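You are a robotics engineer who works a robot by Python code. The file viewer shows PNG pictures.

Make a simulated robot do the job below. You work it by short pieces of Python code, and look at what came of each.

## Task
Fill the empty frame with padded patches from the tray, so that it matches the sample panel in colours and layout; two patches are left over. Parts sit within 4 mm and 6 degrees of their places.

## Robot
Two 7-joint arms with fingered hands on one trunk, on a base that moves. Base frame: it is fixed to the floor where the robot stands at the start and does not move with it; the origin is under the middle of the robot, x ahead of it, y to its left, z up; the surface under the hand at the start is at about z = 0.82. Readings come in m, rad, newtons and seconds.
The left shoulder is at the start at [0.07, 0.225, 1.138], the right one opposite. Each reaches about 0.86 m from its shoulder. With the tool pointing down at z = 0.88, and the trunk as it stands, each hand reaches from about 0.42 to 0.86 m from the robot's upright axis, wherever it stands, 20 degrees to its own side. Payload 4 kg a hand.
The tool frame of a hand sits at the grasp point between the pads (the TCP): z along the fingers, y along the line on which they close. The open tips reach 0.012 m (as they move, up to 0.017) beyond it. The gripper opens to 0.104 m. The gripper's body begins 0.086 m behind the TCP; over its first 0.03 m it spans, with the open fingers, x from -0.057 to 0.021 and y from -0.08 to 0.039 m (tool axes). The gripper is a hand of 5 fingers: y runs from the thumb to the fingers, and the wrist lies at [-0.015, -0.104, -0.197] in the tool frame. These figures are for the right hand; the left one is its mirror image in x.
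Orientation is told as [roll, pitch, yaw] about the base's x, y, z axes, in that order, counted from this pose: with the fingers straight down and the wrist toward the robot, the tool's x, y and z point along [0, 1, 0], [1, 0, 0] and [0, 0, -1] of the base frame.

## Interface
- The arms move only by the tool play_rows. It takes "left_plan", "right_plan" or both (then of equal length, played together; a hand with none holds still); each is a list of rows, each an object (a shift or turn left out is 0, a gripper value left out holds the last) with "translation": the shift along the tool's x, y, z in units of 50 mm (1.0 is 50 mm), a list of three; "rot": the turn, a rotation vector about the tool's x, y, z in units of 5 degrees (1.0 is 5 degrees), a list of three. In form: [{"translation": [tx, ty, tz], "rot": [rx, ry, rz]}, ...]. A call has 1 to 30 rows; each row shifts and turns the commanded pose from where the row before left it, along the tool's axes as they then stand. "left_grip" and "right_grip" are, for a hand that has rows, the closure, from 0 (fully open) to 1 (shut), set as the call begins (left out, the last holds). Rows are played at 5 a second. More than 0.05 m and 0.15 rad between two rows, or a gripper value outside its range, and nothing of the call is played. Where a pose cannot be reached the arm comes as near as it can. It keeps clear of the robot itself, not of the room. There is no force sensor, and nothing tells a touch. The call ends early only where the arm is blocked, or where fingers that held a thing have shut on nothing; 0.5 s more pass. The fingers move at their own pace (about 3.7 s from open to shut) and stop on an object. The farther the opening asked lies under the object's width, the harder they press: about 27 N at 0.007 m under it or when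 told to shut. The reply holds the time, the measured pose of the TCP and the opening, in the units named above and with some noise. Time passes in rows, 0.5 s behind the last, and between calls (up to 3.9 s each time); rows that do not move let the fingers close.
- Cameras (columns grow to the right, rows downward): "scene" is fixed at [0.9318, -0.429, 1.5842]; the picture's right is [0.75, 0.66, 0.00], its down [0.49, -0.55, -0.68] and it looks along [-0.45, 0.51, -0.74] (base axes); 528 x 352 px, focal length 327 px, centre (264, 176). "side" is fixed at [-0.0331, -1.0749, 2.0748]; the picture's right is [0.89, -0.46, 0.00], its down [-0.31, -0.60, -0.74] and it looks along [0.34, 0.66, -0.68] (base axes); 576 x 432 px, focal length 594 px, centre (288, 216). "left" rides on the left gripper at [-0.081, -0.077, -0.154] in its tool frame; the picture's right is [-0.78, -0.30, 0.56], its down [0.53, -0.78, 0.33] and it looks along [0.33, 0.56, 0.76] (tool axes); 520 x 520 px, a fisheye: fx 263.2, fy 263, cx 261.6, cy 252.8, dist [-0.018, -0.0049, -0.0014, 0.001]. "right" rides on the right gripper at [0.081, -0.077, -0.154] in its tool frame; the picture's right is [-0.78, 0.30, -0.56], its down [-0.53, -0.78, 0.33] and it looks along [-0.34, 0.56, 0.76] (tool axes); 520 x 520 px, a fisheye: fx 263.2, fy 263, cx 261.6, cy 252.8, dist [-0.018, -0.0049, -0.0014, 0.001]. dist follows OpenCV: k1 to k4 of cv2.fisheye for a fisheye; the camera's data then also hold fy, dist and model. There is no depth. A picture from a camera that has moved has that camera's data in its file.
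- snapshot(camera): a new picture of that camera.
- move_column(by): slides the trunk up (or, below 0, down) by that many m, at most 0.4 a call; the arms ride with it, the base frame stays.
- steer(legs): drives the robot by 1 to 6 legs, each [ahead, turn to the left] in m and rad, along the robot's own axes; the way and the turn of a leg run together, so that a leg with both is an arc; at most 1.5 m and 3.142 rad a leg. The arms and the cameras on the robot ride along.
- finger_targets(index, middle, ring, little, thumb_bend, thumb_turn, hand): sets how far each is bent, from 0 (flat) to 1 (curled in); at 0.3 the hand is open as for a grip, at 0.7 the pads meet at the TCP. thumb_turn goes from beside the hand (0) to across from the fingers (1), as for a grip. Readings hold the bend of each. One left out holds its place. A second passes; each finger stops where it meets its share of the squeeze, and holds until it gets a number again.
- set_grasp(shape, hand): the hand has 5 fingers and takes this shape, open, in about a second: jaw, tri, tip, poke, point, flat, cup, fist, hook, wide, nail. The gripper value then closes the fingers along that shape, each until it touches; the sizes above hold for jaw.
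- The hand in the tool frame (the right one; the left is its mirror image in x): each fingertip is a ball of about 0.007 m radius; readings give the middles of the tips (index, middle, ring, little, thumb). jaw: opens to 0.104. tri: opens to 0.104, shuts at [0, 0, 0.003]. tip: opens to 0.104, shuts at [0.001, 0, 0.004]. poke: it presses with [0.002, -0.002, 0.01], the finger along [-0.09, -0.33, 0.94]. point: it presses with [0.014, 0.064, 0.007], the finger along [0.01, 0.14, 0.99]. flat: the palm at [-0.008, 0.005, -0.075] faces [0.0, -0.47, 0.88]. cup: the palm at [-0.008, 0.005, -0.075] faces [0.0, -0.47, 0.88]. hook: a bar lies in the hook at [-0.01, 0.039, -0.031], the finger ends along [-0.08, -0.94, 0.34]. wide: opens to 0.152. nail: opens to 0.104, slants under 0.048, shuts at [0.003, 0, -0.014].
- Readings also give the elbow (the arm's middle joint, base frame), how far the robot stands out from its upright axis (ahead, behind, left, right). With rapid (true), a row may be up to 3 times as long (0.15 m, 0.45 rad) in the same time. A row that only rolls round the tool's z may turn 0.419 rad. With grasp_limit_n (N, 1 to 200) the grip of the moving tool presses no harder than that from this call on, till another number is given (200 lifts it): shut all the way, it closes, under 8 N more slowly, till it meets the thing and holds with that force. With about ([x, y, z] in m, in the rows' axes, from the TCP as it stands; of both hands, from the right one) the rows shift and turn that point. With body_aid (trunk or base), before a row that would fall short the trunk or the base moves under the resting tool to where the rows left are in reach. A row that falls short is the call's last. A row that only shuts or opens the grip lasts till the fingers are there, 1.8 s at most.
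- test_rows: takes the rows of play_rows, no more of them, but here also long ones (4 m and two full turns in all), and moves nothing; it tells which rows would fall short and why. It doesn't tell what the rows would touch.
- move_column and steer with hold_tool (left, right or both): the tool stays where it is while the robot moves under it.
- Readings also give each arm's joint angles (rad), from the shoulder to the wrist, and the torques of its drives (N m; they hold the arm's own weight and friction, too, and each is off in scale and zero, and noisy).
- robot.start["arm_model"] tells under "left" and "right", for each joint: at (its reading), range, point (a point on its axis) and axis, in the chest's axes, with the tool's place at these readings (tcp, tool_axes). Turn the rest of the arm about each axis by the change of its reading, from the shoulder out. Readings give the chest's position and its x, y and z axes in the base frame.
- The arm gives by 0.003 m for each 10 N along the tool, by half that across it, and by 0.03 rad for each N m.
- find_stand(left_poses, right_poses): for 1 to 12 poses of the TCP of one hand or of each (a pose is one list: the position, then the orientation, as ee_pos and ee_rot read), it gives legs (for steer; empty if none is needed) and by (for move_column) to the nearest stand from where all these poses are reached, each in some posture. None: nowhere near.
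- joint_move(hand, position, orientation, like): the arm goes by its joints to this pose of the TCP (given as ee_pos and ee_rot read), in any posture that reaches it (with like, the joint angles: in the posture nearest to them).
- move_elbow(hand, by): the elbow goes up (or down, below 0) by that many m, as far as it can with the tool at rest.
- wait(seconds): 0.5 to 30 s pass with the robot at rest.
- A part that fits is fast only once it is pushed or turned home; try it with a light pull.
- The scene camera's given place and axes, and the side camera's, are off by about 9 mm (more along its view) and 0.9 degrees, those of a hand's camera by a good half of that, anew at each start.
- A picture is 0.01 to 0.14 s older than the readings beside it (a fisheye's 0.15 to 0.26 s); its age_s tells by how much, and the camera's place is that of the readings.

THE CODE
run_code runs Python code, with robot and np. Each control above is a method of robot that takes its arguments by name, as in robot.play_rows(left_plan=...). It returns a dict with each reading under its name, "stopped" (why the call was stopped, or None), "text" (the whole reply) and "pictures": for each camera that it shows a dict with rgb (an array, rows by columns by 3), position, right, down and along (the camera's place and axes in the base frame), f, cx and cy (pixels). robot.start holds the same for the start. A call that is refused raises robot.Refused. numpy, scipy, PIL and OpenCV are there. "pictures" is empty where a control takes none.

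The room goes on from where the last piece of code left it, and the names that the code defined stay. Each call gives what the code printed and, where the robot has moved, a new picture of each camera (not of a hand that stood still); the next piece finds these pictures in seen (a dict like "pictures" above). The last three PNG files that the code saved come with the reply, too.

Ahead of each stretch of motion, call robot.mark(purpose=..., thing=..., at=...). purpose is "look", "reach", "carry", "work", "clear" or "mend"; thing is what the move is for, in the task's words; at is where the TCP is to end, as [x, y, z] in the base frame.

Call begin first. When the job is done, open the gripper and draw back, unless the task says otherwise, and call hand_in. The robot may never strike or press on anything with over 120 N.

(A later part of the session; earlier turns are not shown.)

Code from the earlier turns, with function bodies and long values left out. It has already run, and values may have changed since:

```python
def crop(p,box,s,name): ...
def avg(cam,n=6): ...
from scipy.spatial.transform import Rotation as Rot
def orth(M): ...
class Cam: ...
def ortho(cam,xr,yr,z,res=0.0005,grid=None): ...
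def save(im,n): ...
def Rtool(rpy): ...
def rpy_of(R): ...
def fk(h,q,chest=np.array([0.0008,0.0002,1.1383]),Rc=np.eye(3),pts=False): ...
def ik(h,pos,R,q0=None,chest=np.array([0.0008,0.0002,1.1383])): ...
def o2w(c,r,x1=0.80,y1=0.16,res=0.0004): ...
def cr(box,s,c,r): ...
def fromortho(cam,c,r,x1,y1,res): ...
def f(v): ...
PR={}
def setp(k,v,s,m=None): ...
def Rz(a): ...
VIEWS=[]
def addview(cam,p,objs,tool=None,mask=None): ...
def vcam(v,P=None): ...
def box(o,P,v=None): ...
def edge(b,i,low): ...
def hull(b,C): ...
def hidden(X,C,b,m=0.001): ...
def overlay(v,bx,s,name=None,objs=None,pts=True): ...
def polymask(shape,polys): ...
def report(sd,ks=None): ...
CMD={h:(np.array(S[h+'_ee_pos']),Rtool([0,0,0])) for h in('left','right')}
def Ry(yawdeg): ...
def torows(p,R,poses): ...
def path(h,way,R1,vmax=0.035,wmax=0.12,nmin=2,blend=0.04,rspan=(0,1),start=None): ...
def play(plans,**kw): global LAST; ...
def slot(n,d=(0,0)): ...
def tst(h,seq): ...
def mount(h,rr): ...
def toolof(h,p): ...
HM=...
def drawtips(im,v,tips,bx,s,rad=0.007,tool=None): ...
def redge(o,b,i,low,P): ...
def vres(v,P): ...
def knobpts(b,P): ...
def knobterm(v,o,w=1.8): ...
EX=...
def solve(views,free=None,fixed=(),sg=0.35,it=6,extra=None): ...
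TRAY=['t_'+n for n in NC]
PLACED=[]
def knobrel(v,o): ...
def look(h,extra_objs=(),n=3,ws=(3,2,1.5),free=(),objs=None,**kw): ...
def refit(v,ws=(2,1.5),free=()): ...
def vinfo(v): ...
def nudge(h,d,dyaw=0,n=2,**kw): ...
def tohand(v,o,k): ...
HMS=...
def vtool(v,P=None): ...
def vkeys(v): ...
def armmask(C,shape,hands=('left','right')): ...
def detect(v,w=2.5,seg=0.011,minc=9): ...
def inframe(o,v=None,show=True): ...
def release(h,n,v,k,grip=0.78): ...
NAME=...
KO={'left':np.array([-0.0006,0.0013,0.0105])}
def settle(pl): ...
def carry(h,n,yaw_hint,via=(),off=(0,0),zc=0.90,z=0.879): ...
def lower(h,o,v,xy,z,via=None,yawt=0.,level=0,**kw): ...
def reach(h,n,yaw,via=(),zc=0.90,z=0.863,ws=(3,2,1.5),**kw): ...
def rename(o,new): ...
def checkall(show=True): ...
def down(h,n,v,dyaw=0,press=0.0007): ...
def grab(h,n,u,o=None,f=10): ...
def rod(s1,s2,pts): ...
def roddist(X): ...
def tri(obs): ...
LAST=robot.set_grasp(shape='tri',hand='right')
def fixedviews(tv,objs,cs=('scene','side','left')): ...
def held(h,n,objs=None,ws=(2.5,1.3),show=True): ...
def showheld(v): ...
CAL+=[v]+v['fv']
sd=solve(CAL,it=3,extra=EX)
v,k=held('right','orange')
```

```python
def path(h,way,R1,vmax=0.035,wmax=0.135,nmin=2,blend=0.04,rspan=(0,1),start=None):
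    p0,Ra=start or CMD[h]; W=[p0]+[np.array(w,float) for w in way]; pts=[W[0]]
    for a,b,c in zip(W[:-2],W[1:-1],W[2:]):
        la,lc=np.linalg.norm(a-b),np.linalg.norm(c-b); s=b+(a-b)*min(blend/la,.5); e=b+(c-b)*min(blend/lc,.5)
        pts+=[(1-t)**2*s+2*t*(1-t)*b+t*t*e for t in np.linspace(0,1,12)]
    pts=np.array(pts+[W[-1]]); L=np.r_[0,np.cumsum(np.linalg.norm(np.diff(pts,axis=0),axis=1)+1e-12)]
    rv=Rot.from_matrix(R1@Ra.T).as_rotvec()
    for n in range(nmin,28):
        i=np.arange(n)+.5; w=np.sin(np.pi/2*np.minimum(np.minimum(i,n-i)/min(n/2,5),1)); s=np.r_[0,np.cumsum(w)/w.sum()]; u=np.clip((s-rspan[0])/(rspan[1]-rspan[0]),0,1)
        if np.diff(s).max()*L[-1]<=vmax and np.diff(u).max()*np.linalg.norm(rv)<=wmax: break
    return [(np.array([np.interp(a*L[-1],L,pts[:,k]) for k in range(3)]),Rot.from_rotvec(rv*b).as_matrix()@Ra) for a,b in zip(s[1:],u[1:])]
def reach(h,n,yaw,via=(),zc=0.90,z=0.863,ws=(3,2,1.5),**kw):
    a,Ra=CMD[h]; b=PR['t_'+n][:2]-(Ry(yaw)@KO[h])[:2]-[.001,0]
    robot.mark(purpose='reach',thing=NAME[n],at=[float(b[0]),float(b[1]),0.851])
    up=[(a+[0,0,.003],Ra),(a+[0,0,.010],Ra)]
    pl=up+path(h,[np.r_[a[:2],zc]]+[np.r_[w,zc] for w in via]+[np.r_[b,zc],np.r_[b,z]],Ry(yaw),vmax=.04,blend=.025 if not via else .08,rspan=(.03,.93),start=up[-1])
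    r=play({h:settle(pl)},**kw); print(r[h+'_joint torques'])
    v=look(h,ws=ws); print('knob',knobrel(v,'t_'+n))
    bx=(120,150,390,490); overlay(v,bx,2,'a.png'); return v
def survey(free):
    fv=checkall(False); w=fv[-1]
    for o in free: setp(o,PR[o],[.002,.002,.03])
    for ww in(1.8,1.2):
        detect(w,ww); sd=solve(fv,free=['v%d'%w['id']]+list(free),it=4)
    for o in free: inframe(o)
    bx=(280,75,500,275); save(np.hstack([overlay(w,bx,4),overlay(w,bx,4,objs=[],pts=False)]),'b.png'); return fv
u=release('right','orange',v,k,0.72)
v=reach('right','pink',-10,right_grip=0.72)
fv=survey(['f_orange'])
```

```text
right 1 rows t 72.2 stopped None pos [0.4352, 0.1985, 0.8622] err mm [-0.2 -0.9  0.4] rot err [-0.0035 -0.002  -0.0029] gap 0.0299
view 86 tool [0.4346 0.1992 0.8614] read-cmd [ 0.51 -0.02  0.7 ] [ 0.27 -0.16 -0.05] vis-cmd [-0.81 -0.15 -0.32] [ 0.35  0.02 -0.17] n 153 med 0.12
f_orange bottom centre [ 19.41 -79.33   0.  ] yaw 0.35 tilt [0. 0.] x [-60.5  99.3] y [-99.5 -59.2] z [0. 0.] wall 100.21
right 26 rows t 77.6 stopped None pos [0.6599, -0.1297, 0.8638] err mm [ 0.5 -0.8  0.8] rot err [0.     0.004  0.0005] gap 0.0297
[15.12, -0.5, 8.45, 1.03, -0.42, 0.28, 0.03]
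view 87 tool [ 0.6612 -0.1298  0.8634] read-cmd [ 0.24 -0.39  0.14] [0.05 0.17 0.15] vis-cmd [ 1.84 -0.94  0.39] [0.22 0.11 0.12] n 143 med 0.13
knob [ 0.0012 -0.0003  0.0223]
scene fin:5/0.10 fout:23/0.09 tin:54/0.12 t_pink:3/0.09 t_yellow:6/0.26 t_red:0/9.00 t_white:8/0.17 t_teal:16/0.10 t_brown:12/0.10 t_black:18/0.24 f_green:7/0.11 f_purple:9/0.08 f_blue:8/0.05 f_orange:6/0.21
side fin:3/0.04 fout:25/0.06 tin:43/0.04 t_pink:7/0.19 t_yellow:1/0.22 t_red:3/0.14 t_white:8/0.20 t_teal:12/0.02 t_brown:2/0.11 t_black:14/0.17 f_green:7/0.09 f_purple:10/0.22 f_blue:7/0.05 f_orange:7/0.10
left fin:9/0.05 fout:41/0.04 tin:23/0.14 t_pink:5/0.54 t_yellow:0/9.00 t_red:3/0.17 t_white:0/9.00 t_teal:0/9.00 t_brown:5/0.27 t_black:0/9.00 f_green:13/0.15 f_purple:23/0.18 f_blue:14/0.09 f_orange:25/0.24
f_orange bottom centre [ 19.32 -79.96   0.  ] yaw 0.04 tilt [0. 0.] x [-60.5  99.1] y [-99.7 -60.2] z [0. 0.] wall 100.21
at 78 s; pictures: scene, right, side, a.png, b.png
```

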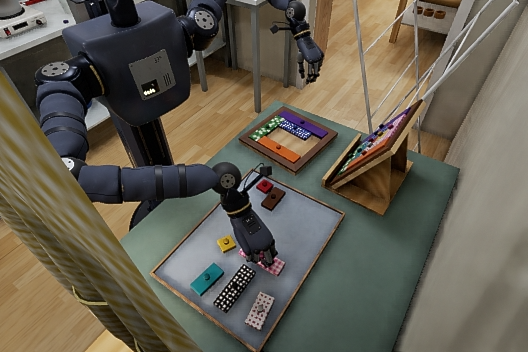

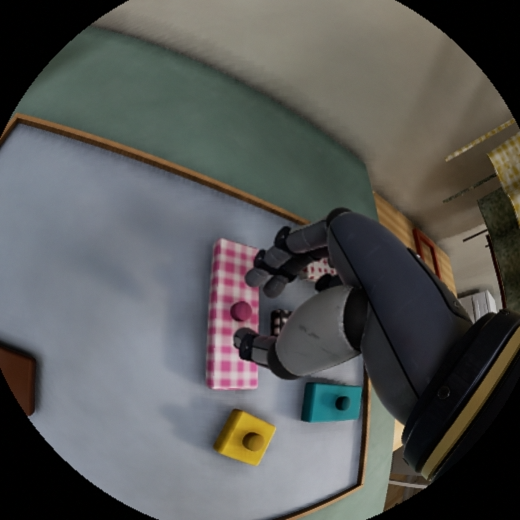

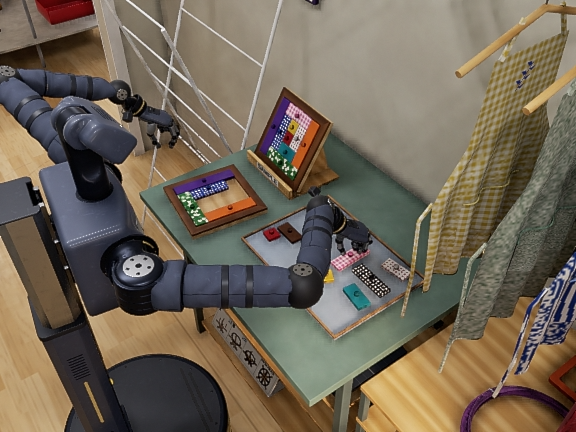

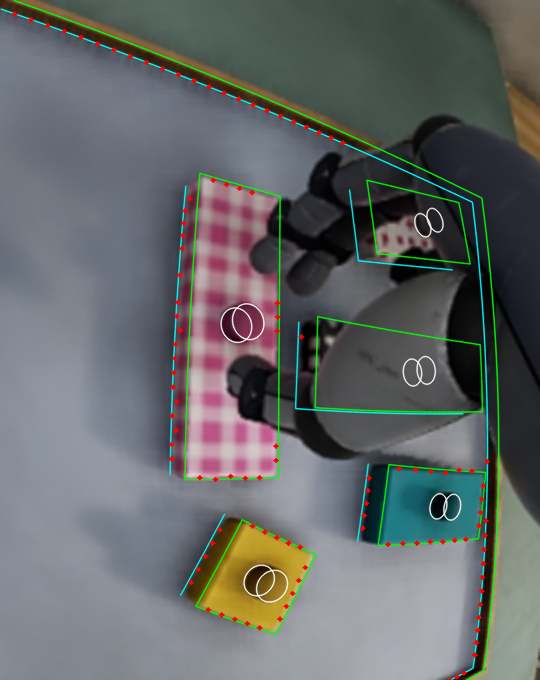

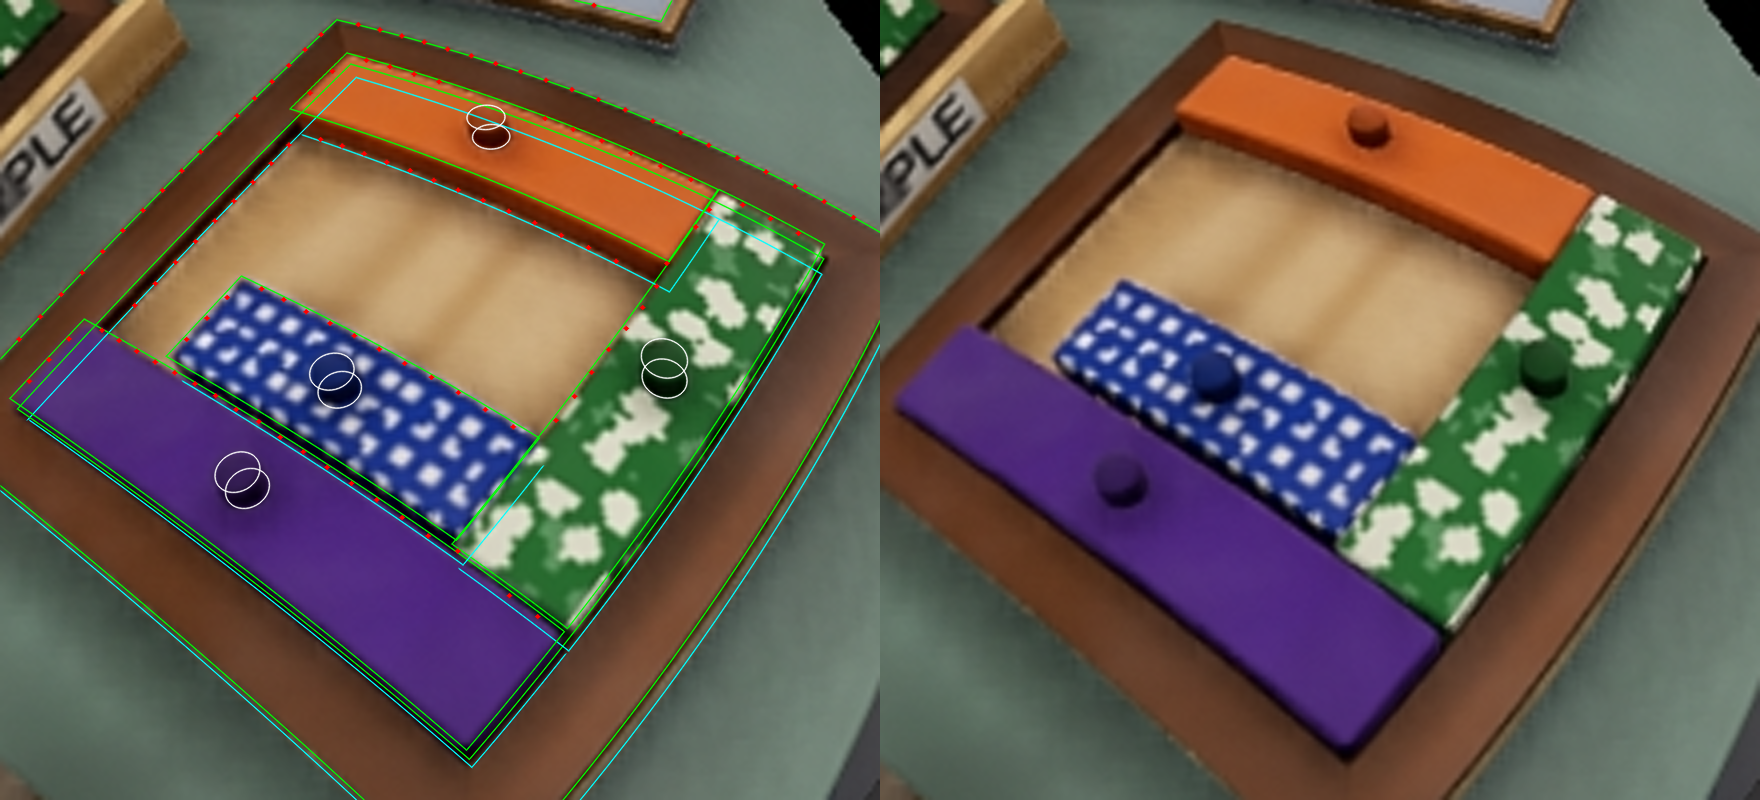

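```python
CAL+=[v]+fv; sd=solve(CAL,it=2,extra=EX); report(sd,['geo','frame','cam_right','h_orange_0']); print(knobrel(VIEWS[67],'t_orange'),knobrel(v,'t_pink'))
KO['right']=np.array([0.0003,0.0015,-PR['h_orange_0'][2]+.0002])
def grab(h,n,u,o=None,f=10):
    t0=LAST['time_s']; r=play({h:[CMD[h]]*4},**{h+'_grip':1.0},grasp_limit_n=f); print(r[h+'_fingertips'],r[h+'_joint torques'])
    T=np.array(r[h+'_fingertips']); span=T[:2,1].mean()-T[4,1]; print('span',span)
    k='h_%s_0'%n; tohand(u,o or 't_'+n,k); TRAY.remove('t_'+n); HM[h]=HMS[h]
    v=look(h); PR[k][2]=PR['geo'][2]+PR['geo'][3]-vtool(v)[0][2]; setp(k,PR[k],[.002,.002,.0002,.005,.005,.1])
    v['objs'].append(k); refit(v,(4,2.5,1.5),[k]); report(v['sd'],[k]); overlay(v,(160,210,330,420),4,'c.png')
    assert 0.018<span<0.0235
    return v
u=down('right','pink',v,press=0.0005)
assert np.abs(knobrel(u,'t_pink')-KO['right']).max()<0.002
v=grab('right','pink',u)
v,k=carry('right','pink',70,via=[(0.53,0.08)],off=(0.5,-1))
```

```text
geo [ 40.03   0.68  13.93 827.24   2.81] +- [0.04 0.05 0.11 0.34 0.11]
frame [412.86 283.87  18.6  844.62 200.36 250.99   7.23  12.  ] +- [0.34 0.33 0.84 0.32 0.17 0.23 0.1  6.  ]
cam_right [ 2.7  -3.48  5.26  2.57 10.13 -4.33] +- [0.4  0.4  0.33 1.34 1.33 1.42]
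h_orange_0 [   3.18   -0.46   -9.45    5.58   -3.25 1062.5 ] +- [0.48 0.48 0.18 4.47 4.24 2.89]
[0.0009 0.0016 0.01  ] [ 0.0014 -0.0001  0.0222]
right 3 rows t 78.5 stopped None pos [0.6576, -0.1278, 0.8521] err mm [-0.4 -0.2  2.2] rot err [ 0.003   0.001  -0.0015] gap 0.0297
[14.15, -0.83, 7.38, 1.71, -0.27, 0.15, 0.03] [[0.0087, 0.0209, 0.0036], [-0.0086, 0.0221, 0.0044], [-0.0252, -0.0068, -0.0559], [-0.0373, -0.0083, -0.0612], [-0.0002, -0.0225, 0.0044]]
view 91 tool [ 0.6594 -0.1285  0.8511] read-cmd [ 0.81 -0.05  1.46] [ 0.1  -0.11 -0.11] vis-cmd [ 1.35 -0.96  1.15] [ 0.15 -0.06  0.05] n 140 med 0.17
knob [0.0006 0.0014 0.0099]
right 4 rows t 81.0 stopped None pos [0.6574, -0.1276, 0.852] err mm [-0.6 -0.   2.1] rot err [ 0.003   0.003  -0.0015] gap 0.0066
[[0.0096, 0.0083, 0.0045], [-0.0095, 0.0069, 0.003], [-0.0252, -0.006, -0.0639], [-0.0365, -0.0062, -0.0703], [0.0003, -0.0131, 0.0029]] [14.22, -0.26, 7.42, 0.91, -0.26, 0.12, -0.13]
span 0.0207
view 92 tool [ 0.659 -0.128  0.851] read-cmd [0.48 0.19 1.35] [ 0.08 -0.08 -0.14] vis-cmd [ 1.02 -0.46  1.07] [ 0.17 -0.11  0.05] n 108 med 0.07
view 92 tool [ 0.659 -0.128  0.851] read-cmd [0.48 0.19 1.35] [ 0.08 -0.08 -0.14] vis-cmd [ 1.02 -0.46  1.07] [ 0.17 -0.11  0.05] n 141 med 0.09
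h_pink_0 [ -0.33   0.67  -9.92  -6.84   7.34 360.9 ] +- [0.13 0.11 0.17 4.78 4.44 2.94]
yaw 70.38795432806907
right 19 rows t 84.9 stopped None pos [0.4979, 0.2836, 0.8783] err mm [ 3.7 -0.9 -0.7] rot err [ 0.      0.001  -0.0045] gap 0.0055
[[0.0096, 0.0085, 0.0049], [-0.0086, 0.0081, 0.0039], [-0.0253, -0.004, -0.067], [-0.0363, -0.0046, -0.0703], [-0.0003, -0.0116, 0.0025]] [13.99, -2.31, 7.76, 2.34, -0.01, 0.9, 0.0]
view 93 tool [0.4957 0.2847 0.879 ] read-cmd [ 2.36 -0.25 -0.84] [ 0.11  0.01 -0.23] vis-cmd [1.51 0.22 0.02] [-0.19  0.01 -0.23] n 306 med 0.2
h_pink_1 bottom centre [82.32 -1.8  17.9 ] yaw 2.11 tilt [-0.9  2.7] x [ 60.5 104.2] y [-62.1  58.5] z [14.8 21. ] wall 100.18
h_pink_1 [ -0.55   0.55  -9.78 -26.48  40.32 400.16] +- [0.12 0.14 0.2  9.74 6.42 3.32]
h_pink_1 bottom centre [82.26 -1.78 17.94] yaw 2.01 tilt [-0.6  2.9] x [ 60.5 104. ] y [-62.1  58.5] z [14.7 21.1] wall 100.18
at 85 s; pictures: scene, right, side, c.png, a.png, b.png
```

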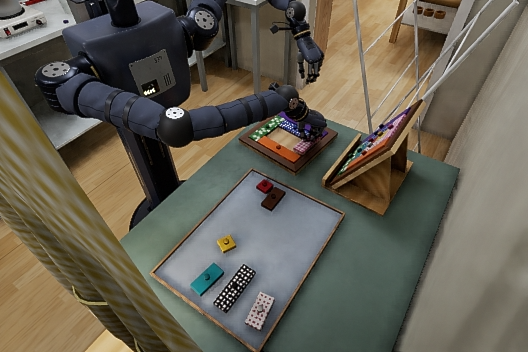

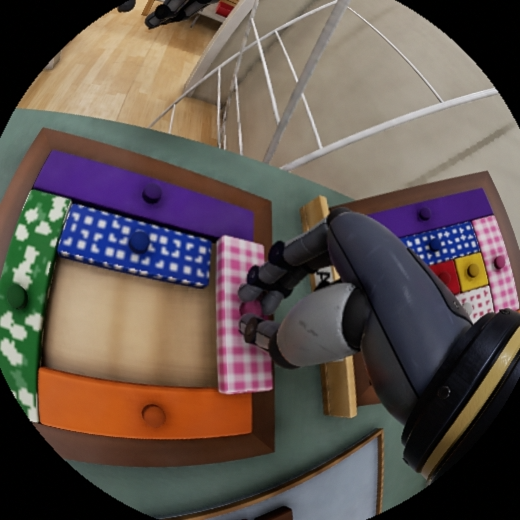

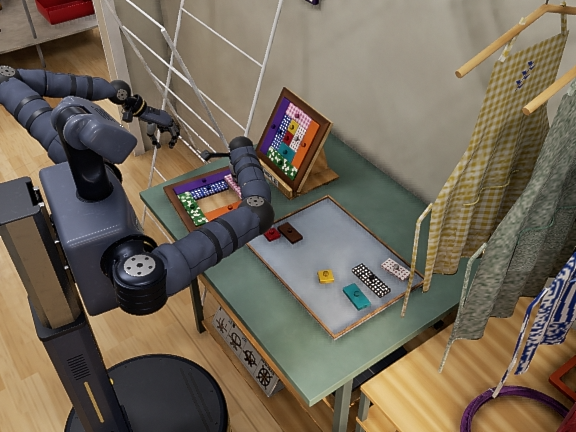

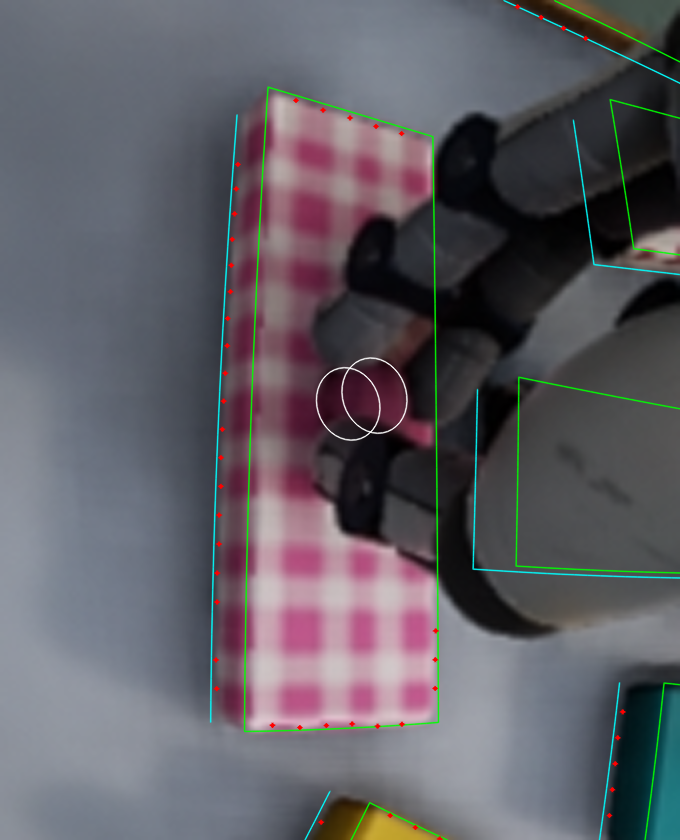

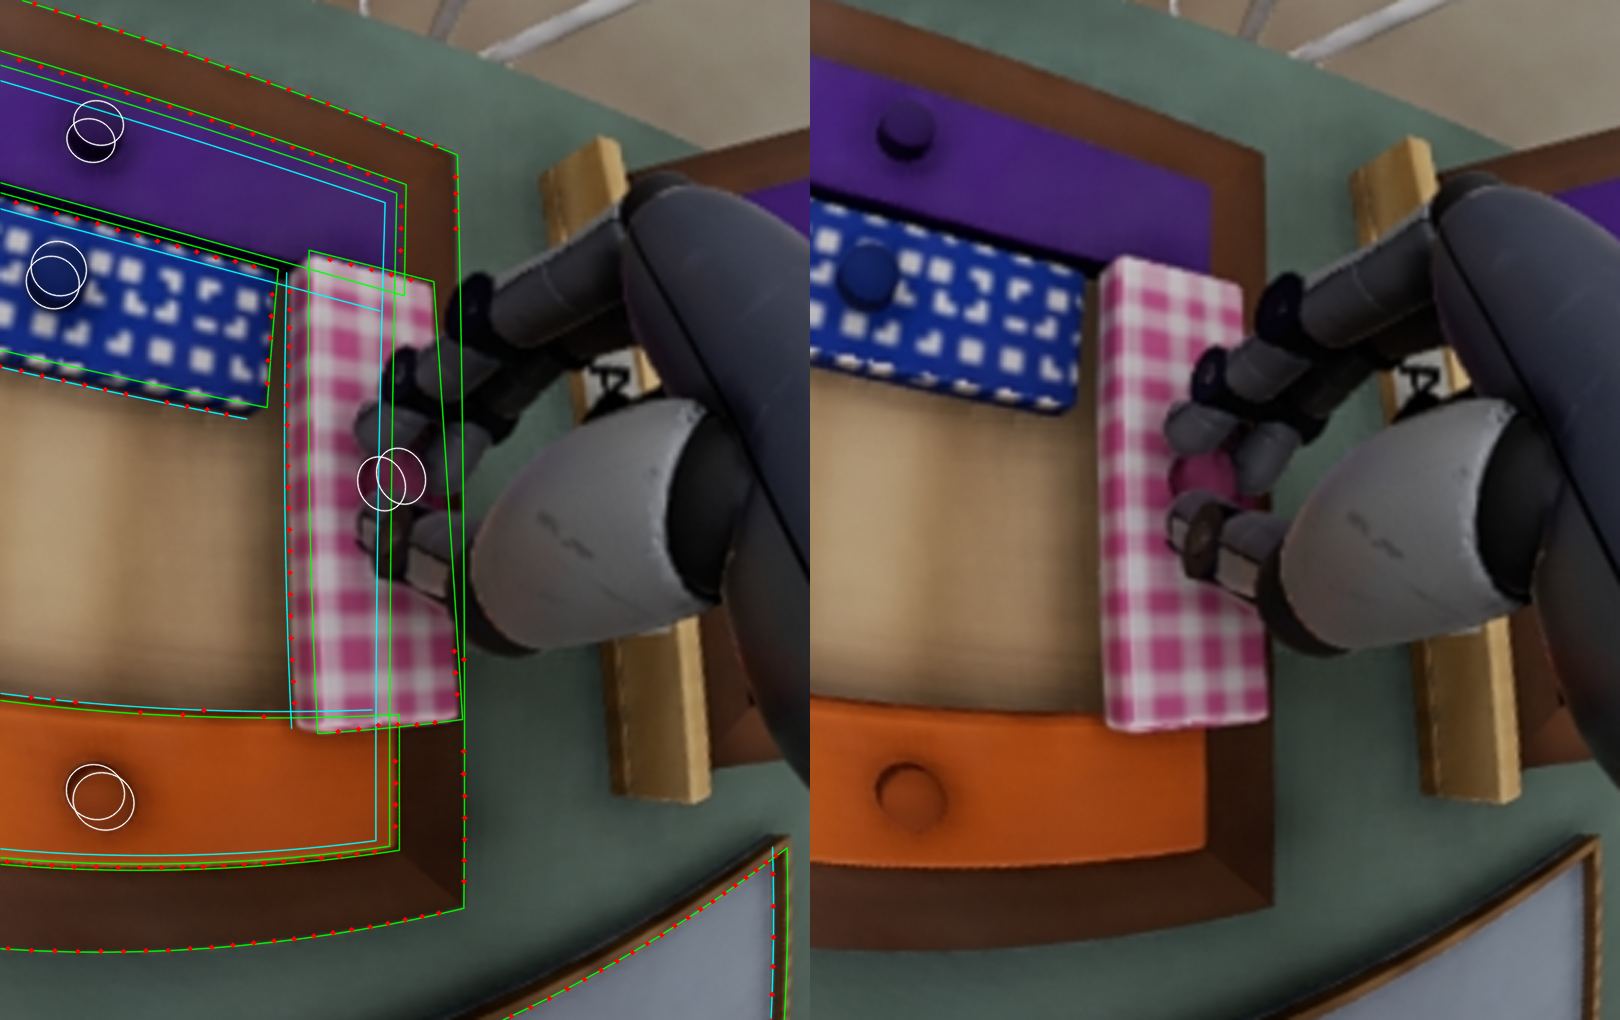

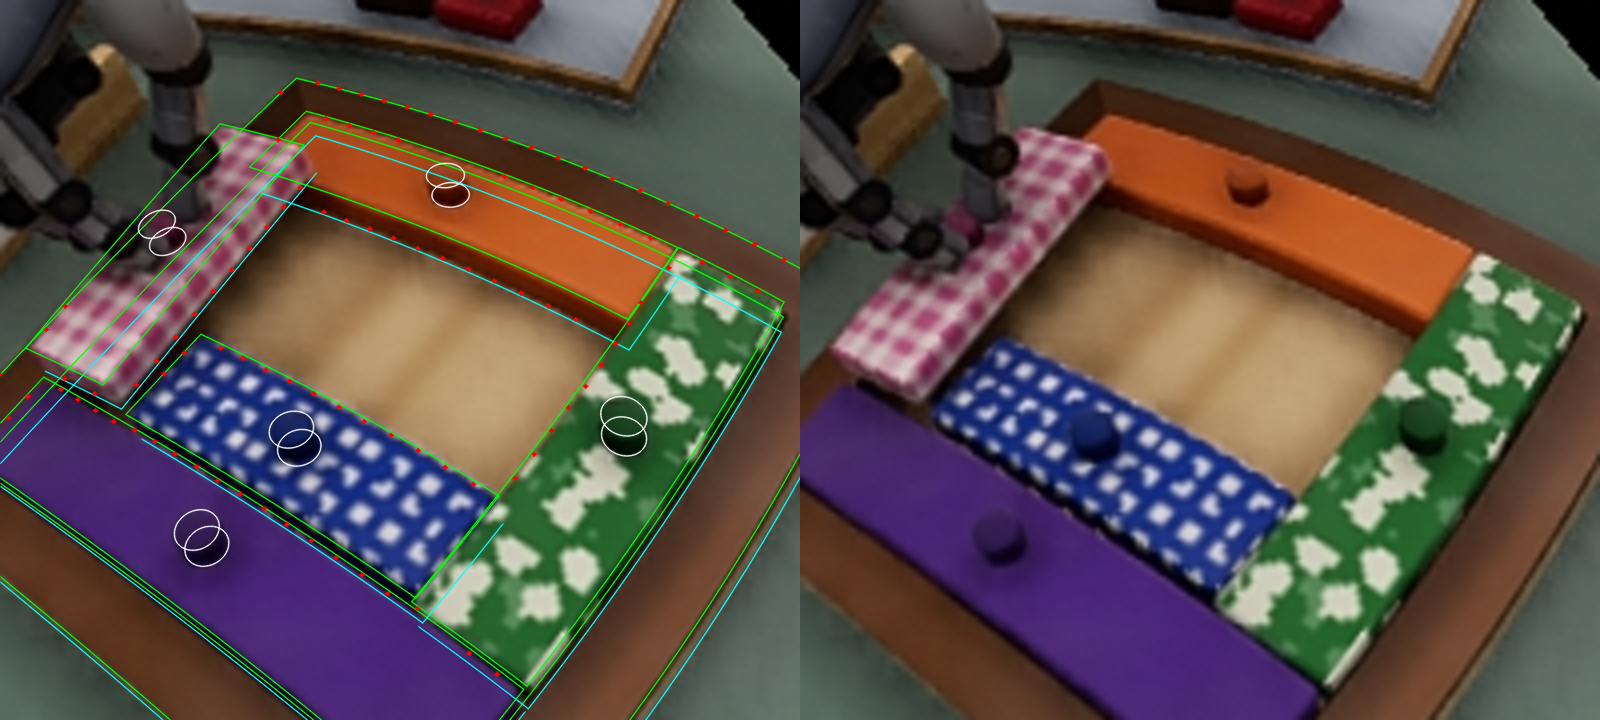

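```python
CAL+=[v]+v['fv']; sd=solve(CAL,it=2,extra=EX); report(sd,['geo','frame','cam_right',k]); inframe(k,v); [inframe(o) for o in PLACED]
r=lower('right',k,v,(79.4,-0.8),14.3,via=17.9)
v,k=held('right','pink')
```

```text
geo [ 40.03   0.63  13.96 827.15   2.85] +- [0.04 0.05 0.11 0.33 0.11]
frame [412.96 283.94  18.61 844.58 200.39 250.88   7.29  12.  ] +- [0.32 0.32 0.79 0.31 0.16 0.21 0.1  6.  ]
cam_right [ 2.62 -3.69  5.27  2.05 10.1  -4.51] +- [0.36 0.36 0.3  1.22 1.22 1.31]
h_pink_1 [ -0.45   0.65  -9.83 -26.18  41.84 399.86] +- [0.41 0.41 0.25 9.92 6.66 3.66]
h_pink_1 bottom centre [82.29 -2.01 17.9 ] yaw 1.98 tilt [-0.6  2.8] x [ 60.5 104. ] y [-62.3  58.3] z [14.8 21. ] wall 100.20
f_green bottom centre [-80.44 -20.17   0.  ] yaw 0.02 tilt [0. 0.] x [-100.2  -60.7] y [-99.9  59.6] z [0. 0.] wall 100.20
f_purple bottom centre [-0.15 80.21  0.  ] yaw -0.06 tilt [0. 0.] x [-99.9  99.6] y [ 60.4 100. ] z [0. 0.] wall 100.20
f_blue bottom centre [-1.28 37.81  0.  ] yaw -0.10 tilt [0. 0.] x [-61.   58.5] y [18.  57.6] z [0. 0.] wall 100.20
f_orange bottom centre [ 19.18 -80.13   0.  ] yaw -0.04 tilt [0. 0.] x [-60.6  98.9] y [-99.9 -60.4] z [0. 0.] wall 100.20
move [-2.88  1.14 -3.6 ] yaw -1.98
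right 4 rows t 86.0 stopped None pos [0.4916, 0.2871, 0.8759] err mm [0.3 1.5 0.5] rot err [-0.001  0.     0.   ] gap 0.0055
[13.77, -2.75, 7.86, 2.4, 0.05, 0.76, -0.05]
view 97 tool [0.4925 0.2867 0.8733] read-cmd [ 1.33  0.54 -0.87] [-0.01 -0.19 -0.06] vis-cmd [ 1.26  1.05 -2.14] [-0.04 -0.18 -0.05] n 295 med 0.13
h_pink_2 bottom centre [79.13  0.32 12.09] yaw 0.45 tilt [-0.9  2.6] x [59.  99.3] y [-59.5  60.2] z [ 9.1 15.1] wall 100.20
h_pink_2 [ -0.52   0.62  -9.75 -25.01  41.52 401.88] +- [ 0.13  0.15  0.21 10.06  6.95  4.47]
h_pink_2 bottom centre [79.05  0.3  12.28] yaw 0.30 tilt [-0.6  2.8] x [59.  99.1] y [-59.5  60.1] z [ 9.2 15.4] wall 100.20
at 86 s; pictures: scene, right, side, a.png, b.png
```

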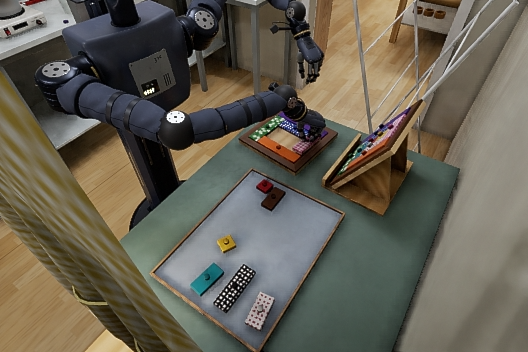

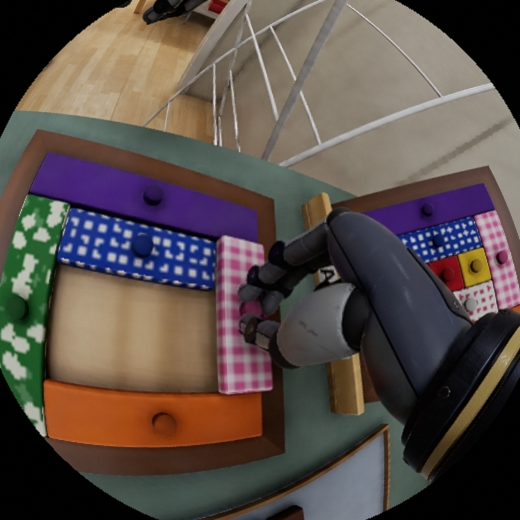

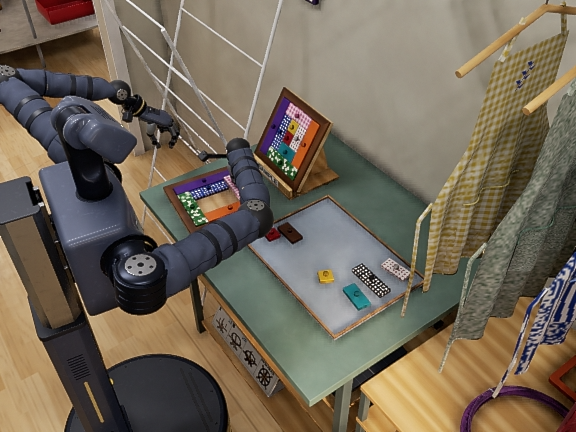

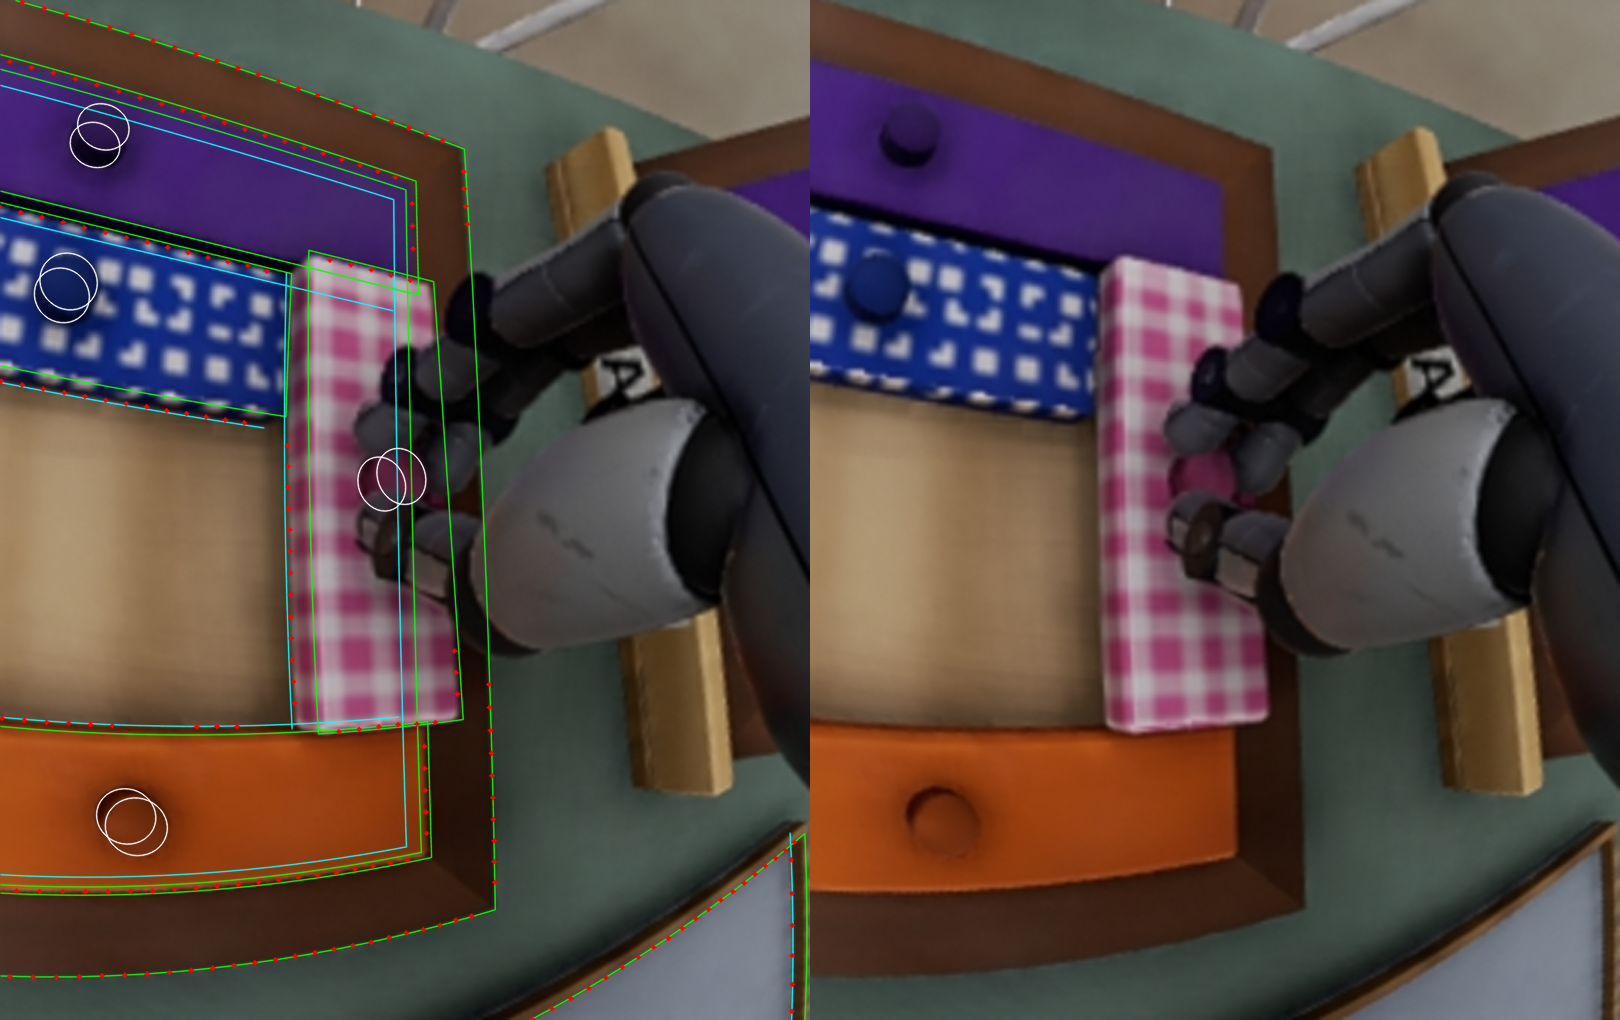

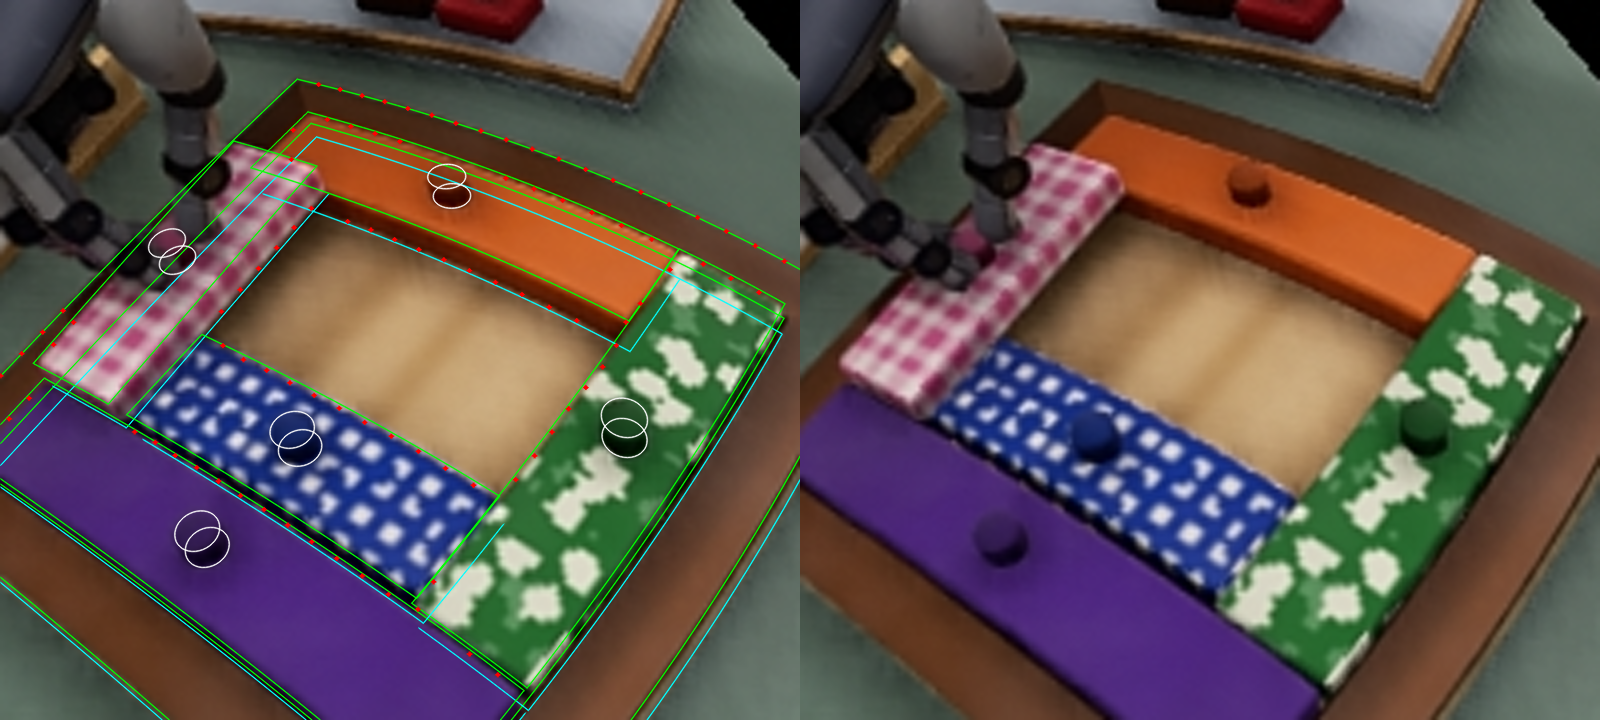

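```python
r=lower('right',k,v,(79.2,0.3),3.5,level=0.9)
v,k=held('right','pink')
```

```text
move [ 0.39 -1.04 -8.77] yaw -0.30
right 3 rows t 86.7 stopped None pos [0.4924, 0.2848, 0.8666] err mm [ 0.7  0.2 -0. ] rot err [ 0.0007  0.0048 -0.0023] gap 0.0048
[13.44, -2.24, 7.38, 2.94, -0.02, 0.54, 0.0]
view 101 tool [0.4928 0.2856 0.8671] read-cmd [ 1.66  0.67 -0.24] [-0.07  0.09 -0.23] vis-cmd [1.16 1.07 0.48] [-0.89 -0.26  0.22] n 296 med 0.15
h_pink_3 bottom centre [79.21 -0.4   5.83] yaw 0.45 tilt [0.2 0.2] x [59.  99.4] y [-60.3  59.5] z [5.5 6.1] wall 100.20
h_pink_3 [ -0.96   0.28  -9.77 -10.05  36.24 400.95] +- [ 0.14  0.16  0.22 10.19  7.11  4.8 ]
h_pink_3 bottom centre [79.1  -0.41  6.07] yaw 0.25 tilt [0.5 0.5] x [59.1 99.1] y [-60.2  59.4] z [5.3 6.8] wall 100.20
at 87 s; pictures: scene, right, side, a.png, b.png
```

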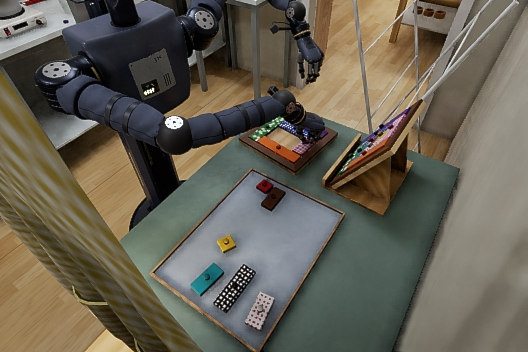

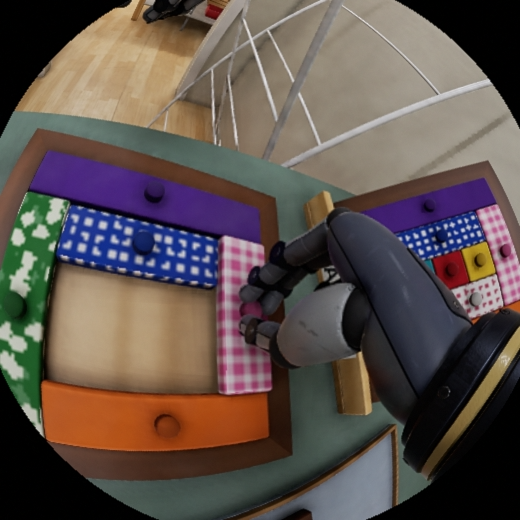

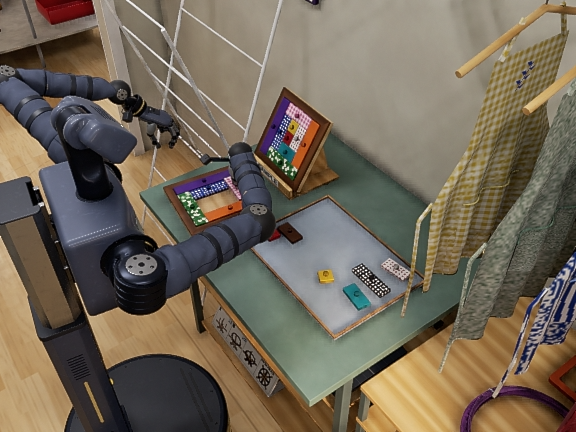

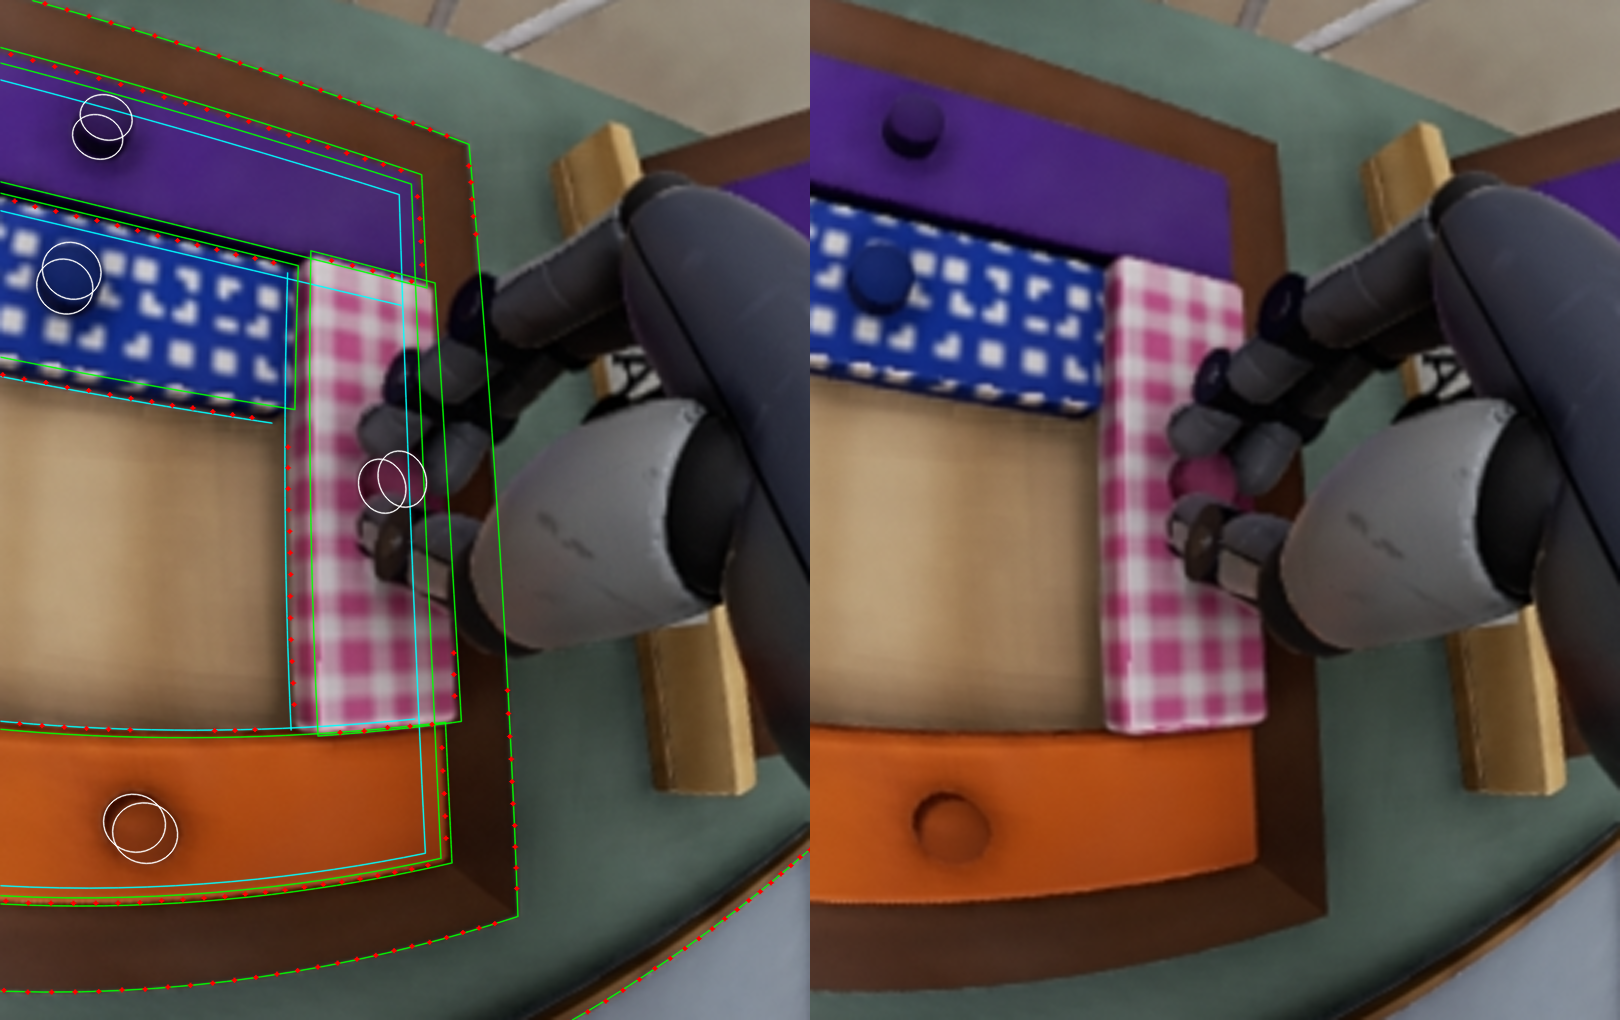

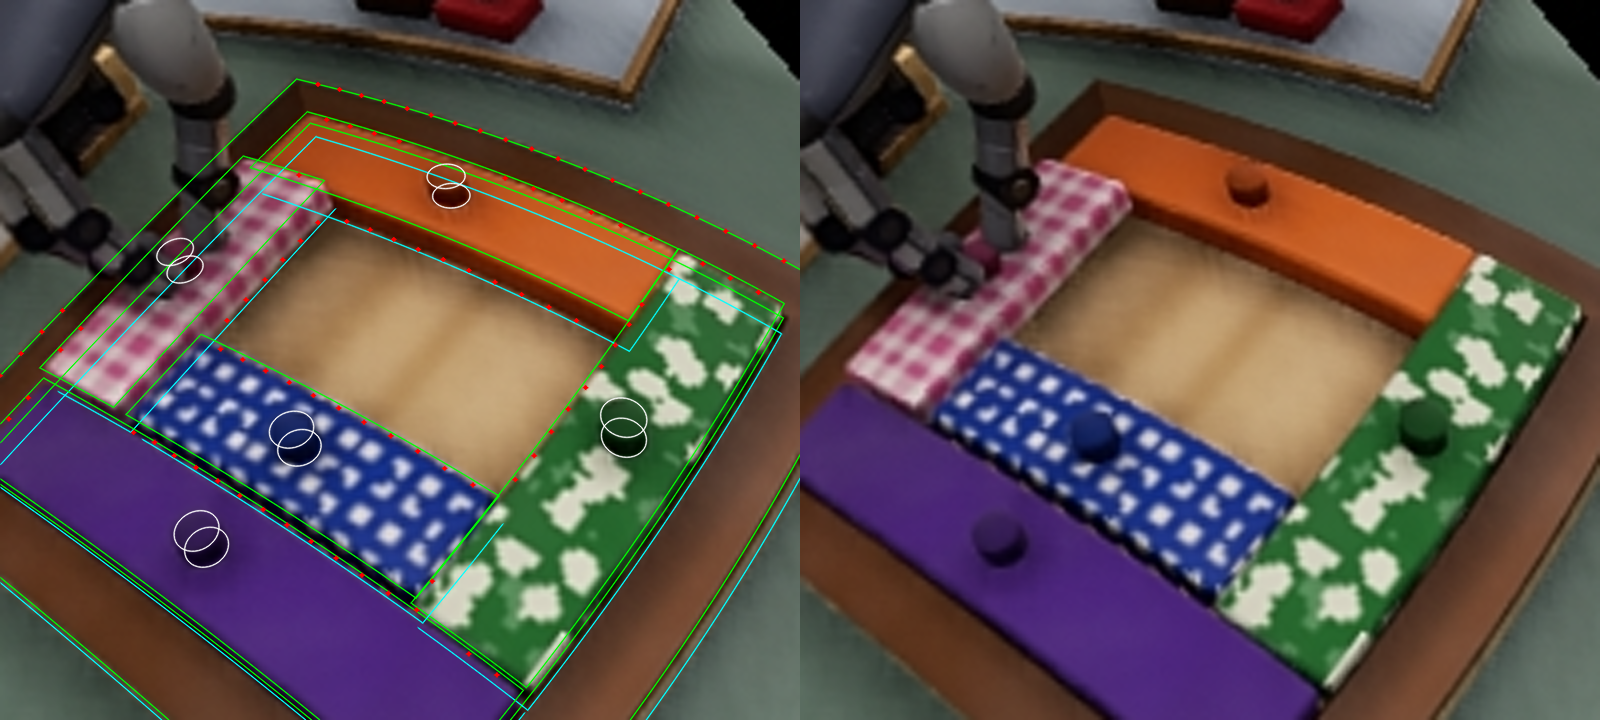

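```python
def settle(pl): return pl+[pl[-1]]*(2 if len(pl)<8 else 1)
r=lower('right',k,v,(81.0,0.0),2.2,via=4.0)
v,k=held('right','pink')
```

```text
move [ 1.89  0.45 -3.87] yaw -0.25
right 5 rows t 87.8 stopped None pos [0.4946, 0.2867, 0.8645] err mm [1.  1.7 1.7] rot err [ 0.0007 -0.0012  0.0001] gap 0.0048
[14.41, -1.95, 8.13, 1.41, -0.2, 0.93, -0.13]
view 105 tool [0.494  0.2863 0.8625] read-cmd [0.64 0.22 1.44] [ 0.03 -0.15  0.09] vis-cmd [ 0.42  1.33 -0.28] [ 0.03 -0.21 -0.  ] n 300 med 0.13
h_pink_4 bottom centre [79.97  0.56  1.18] yaw 0.48 tilt [ 1.2 -1.1] x [ 59.8 100.2] y [-59.3  60.4] z [-0.4  2.8] wall 100.20
h_pink_4 [ -1.34   0.35  -9.6   14.16  39.09 409.83] +- [ 0.41  0.18  0.27 10.74  9.03  6.69]
h_pink_4 bottom centre [79.71  0.42  1.61] yaw 0.31 tilt [ 1.9 -0.8] x [59.7 99.7] y [-59.4  60.3] z [0.1 3.1] wall 100.20
at 88 s; pictures: scene, side, a.png, b.png
```

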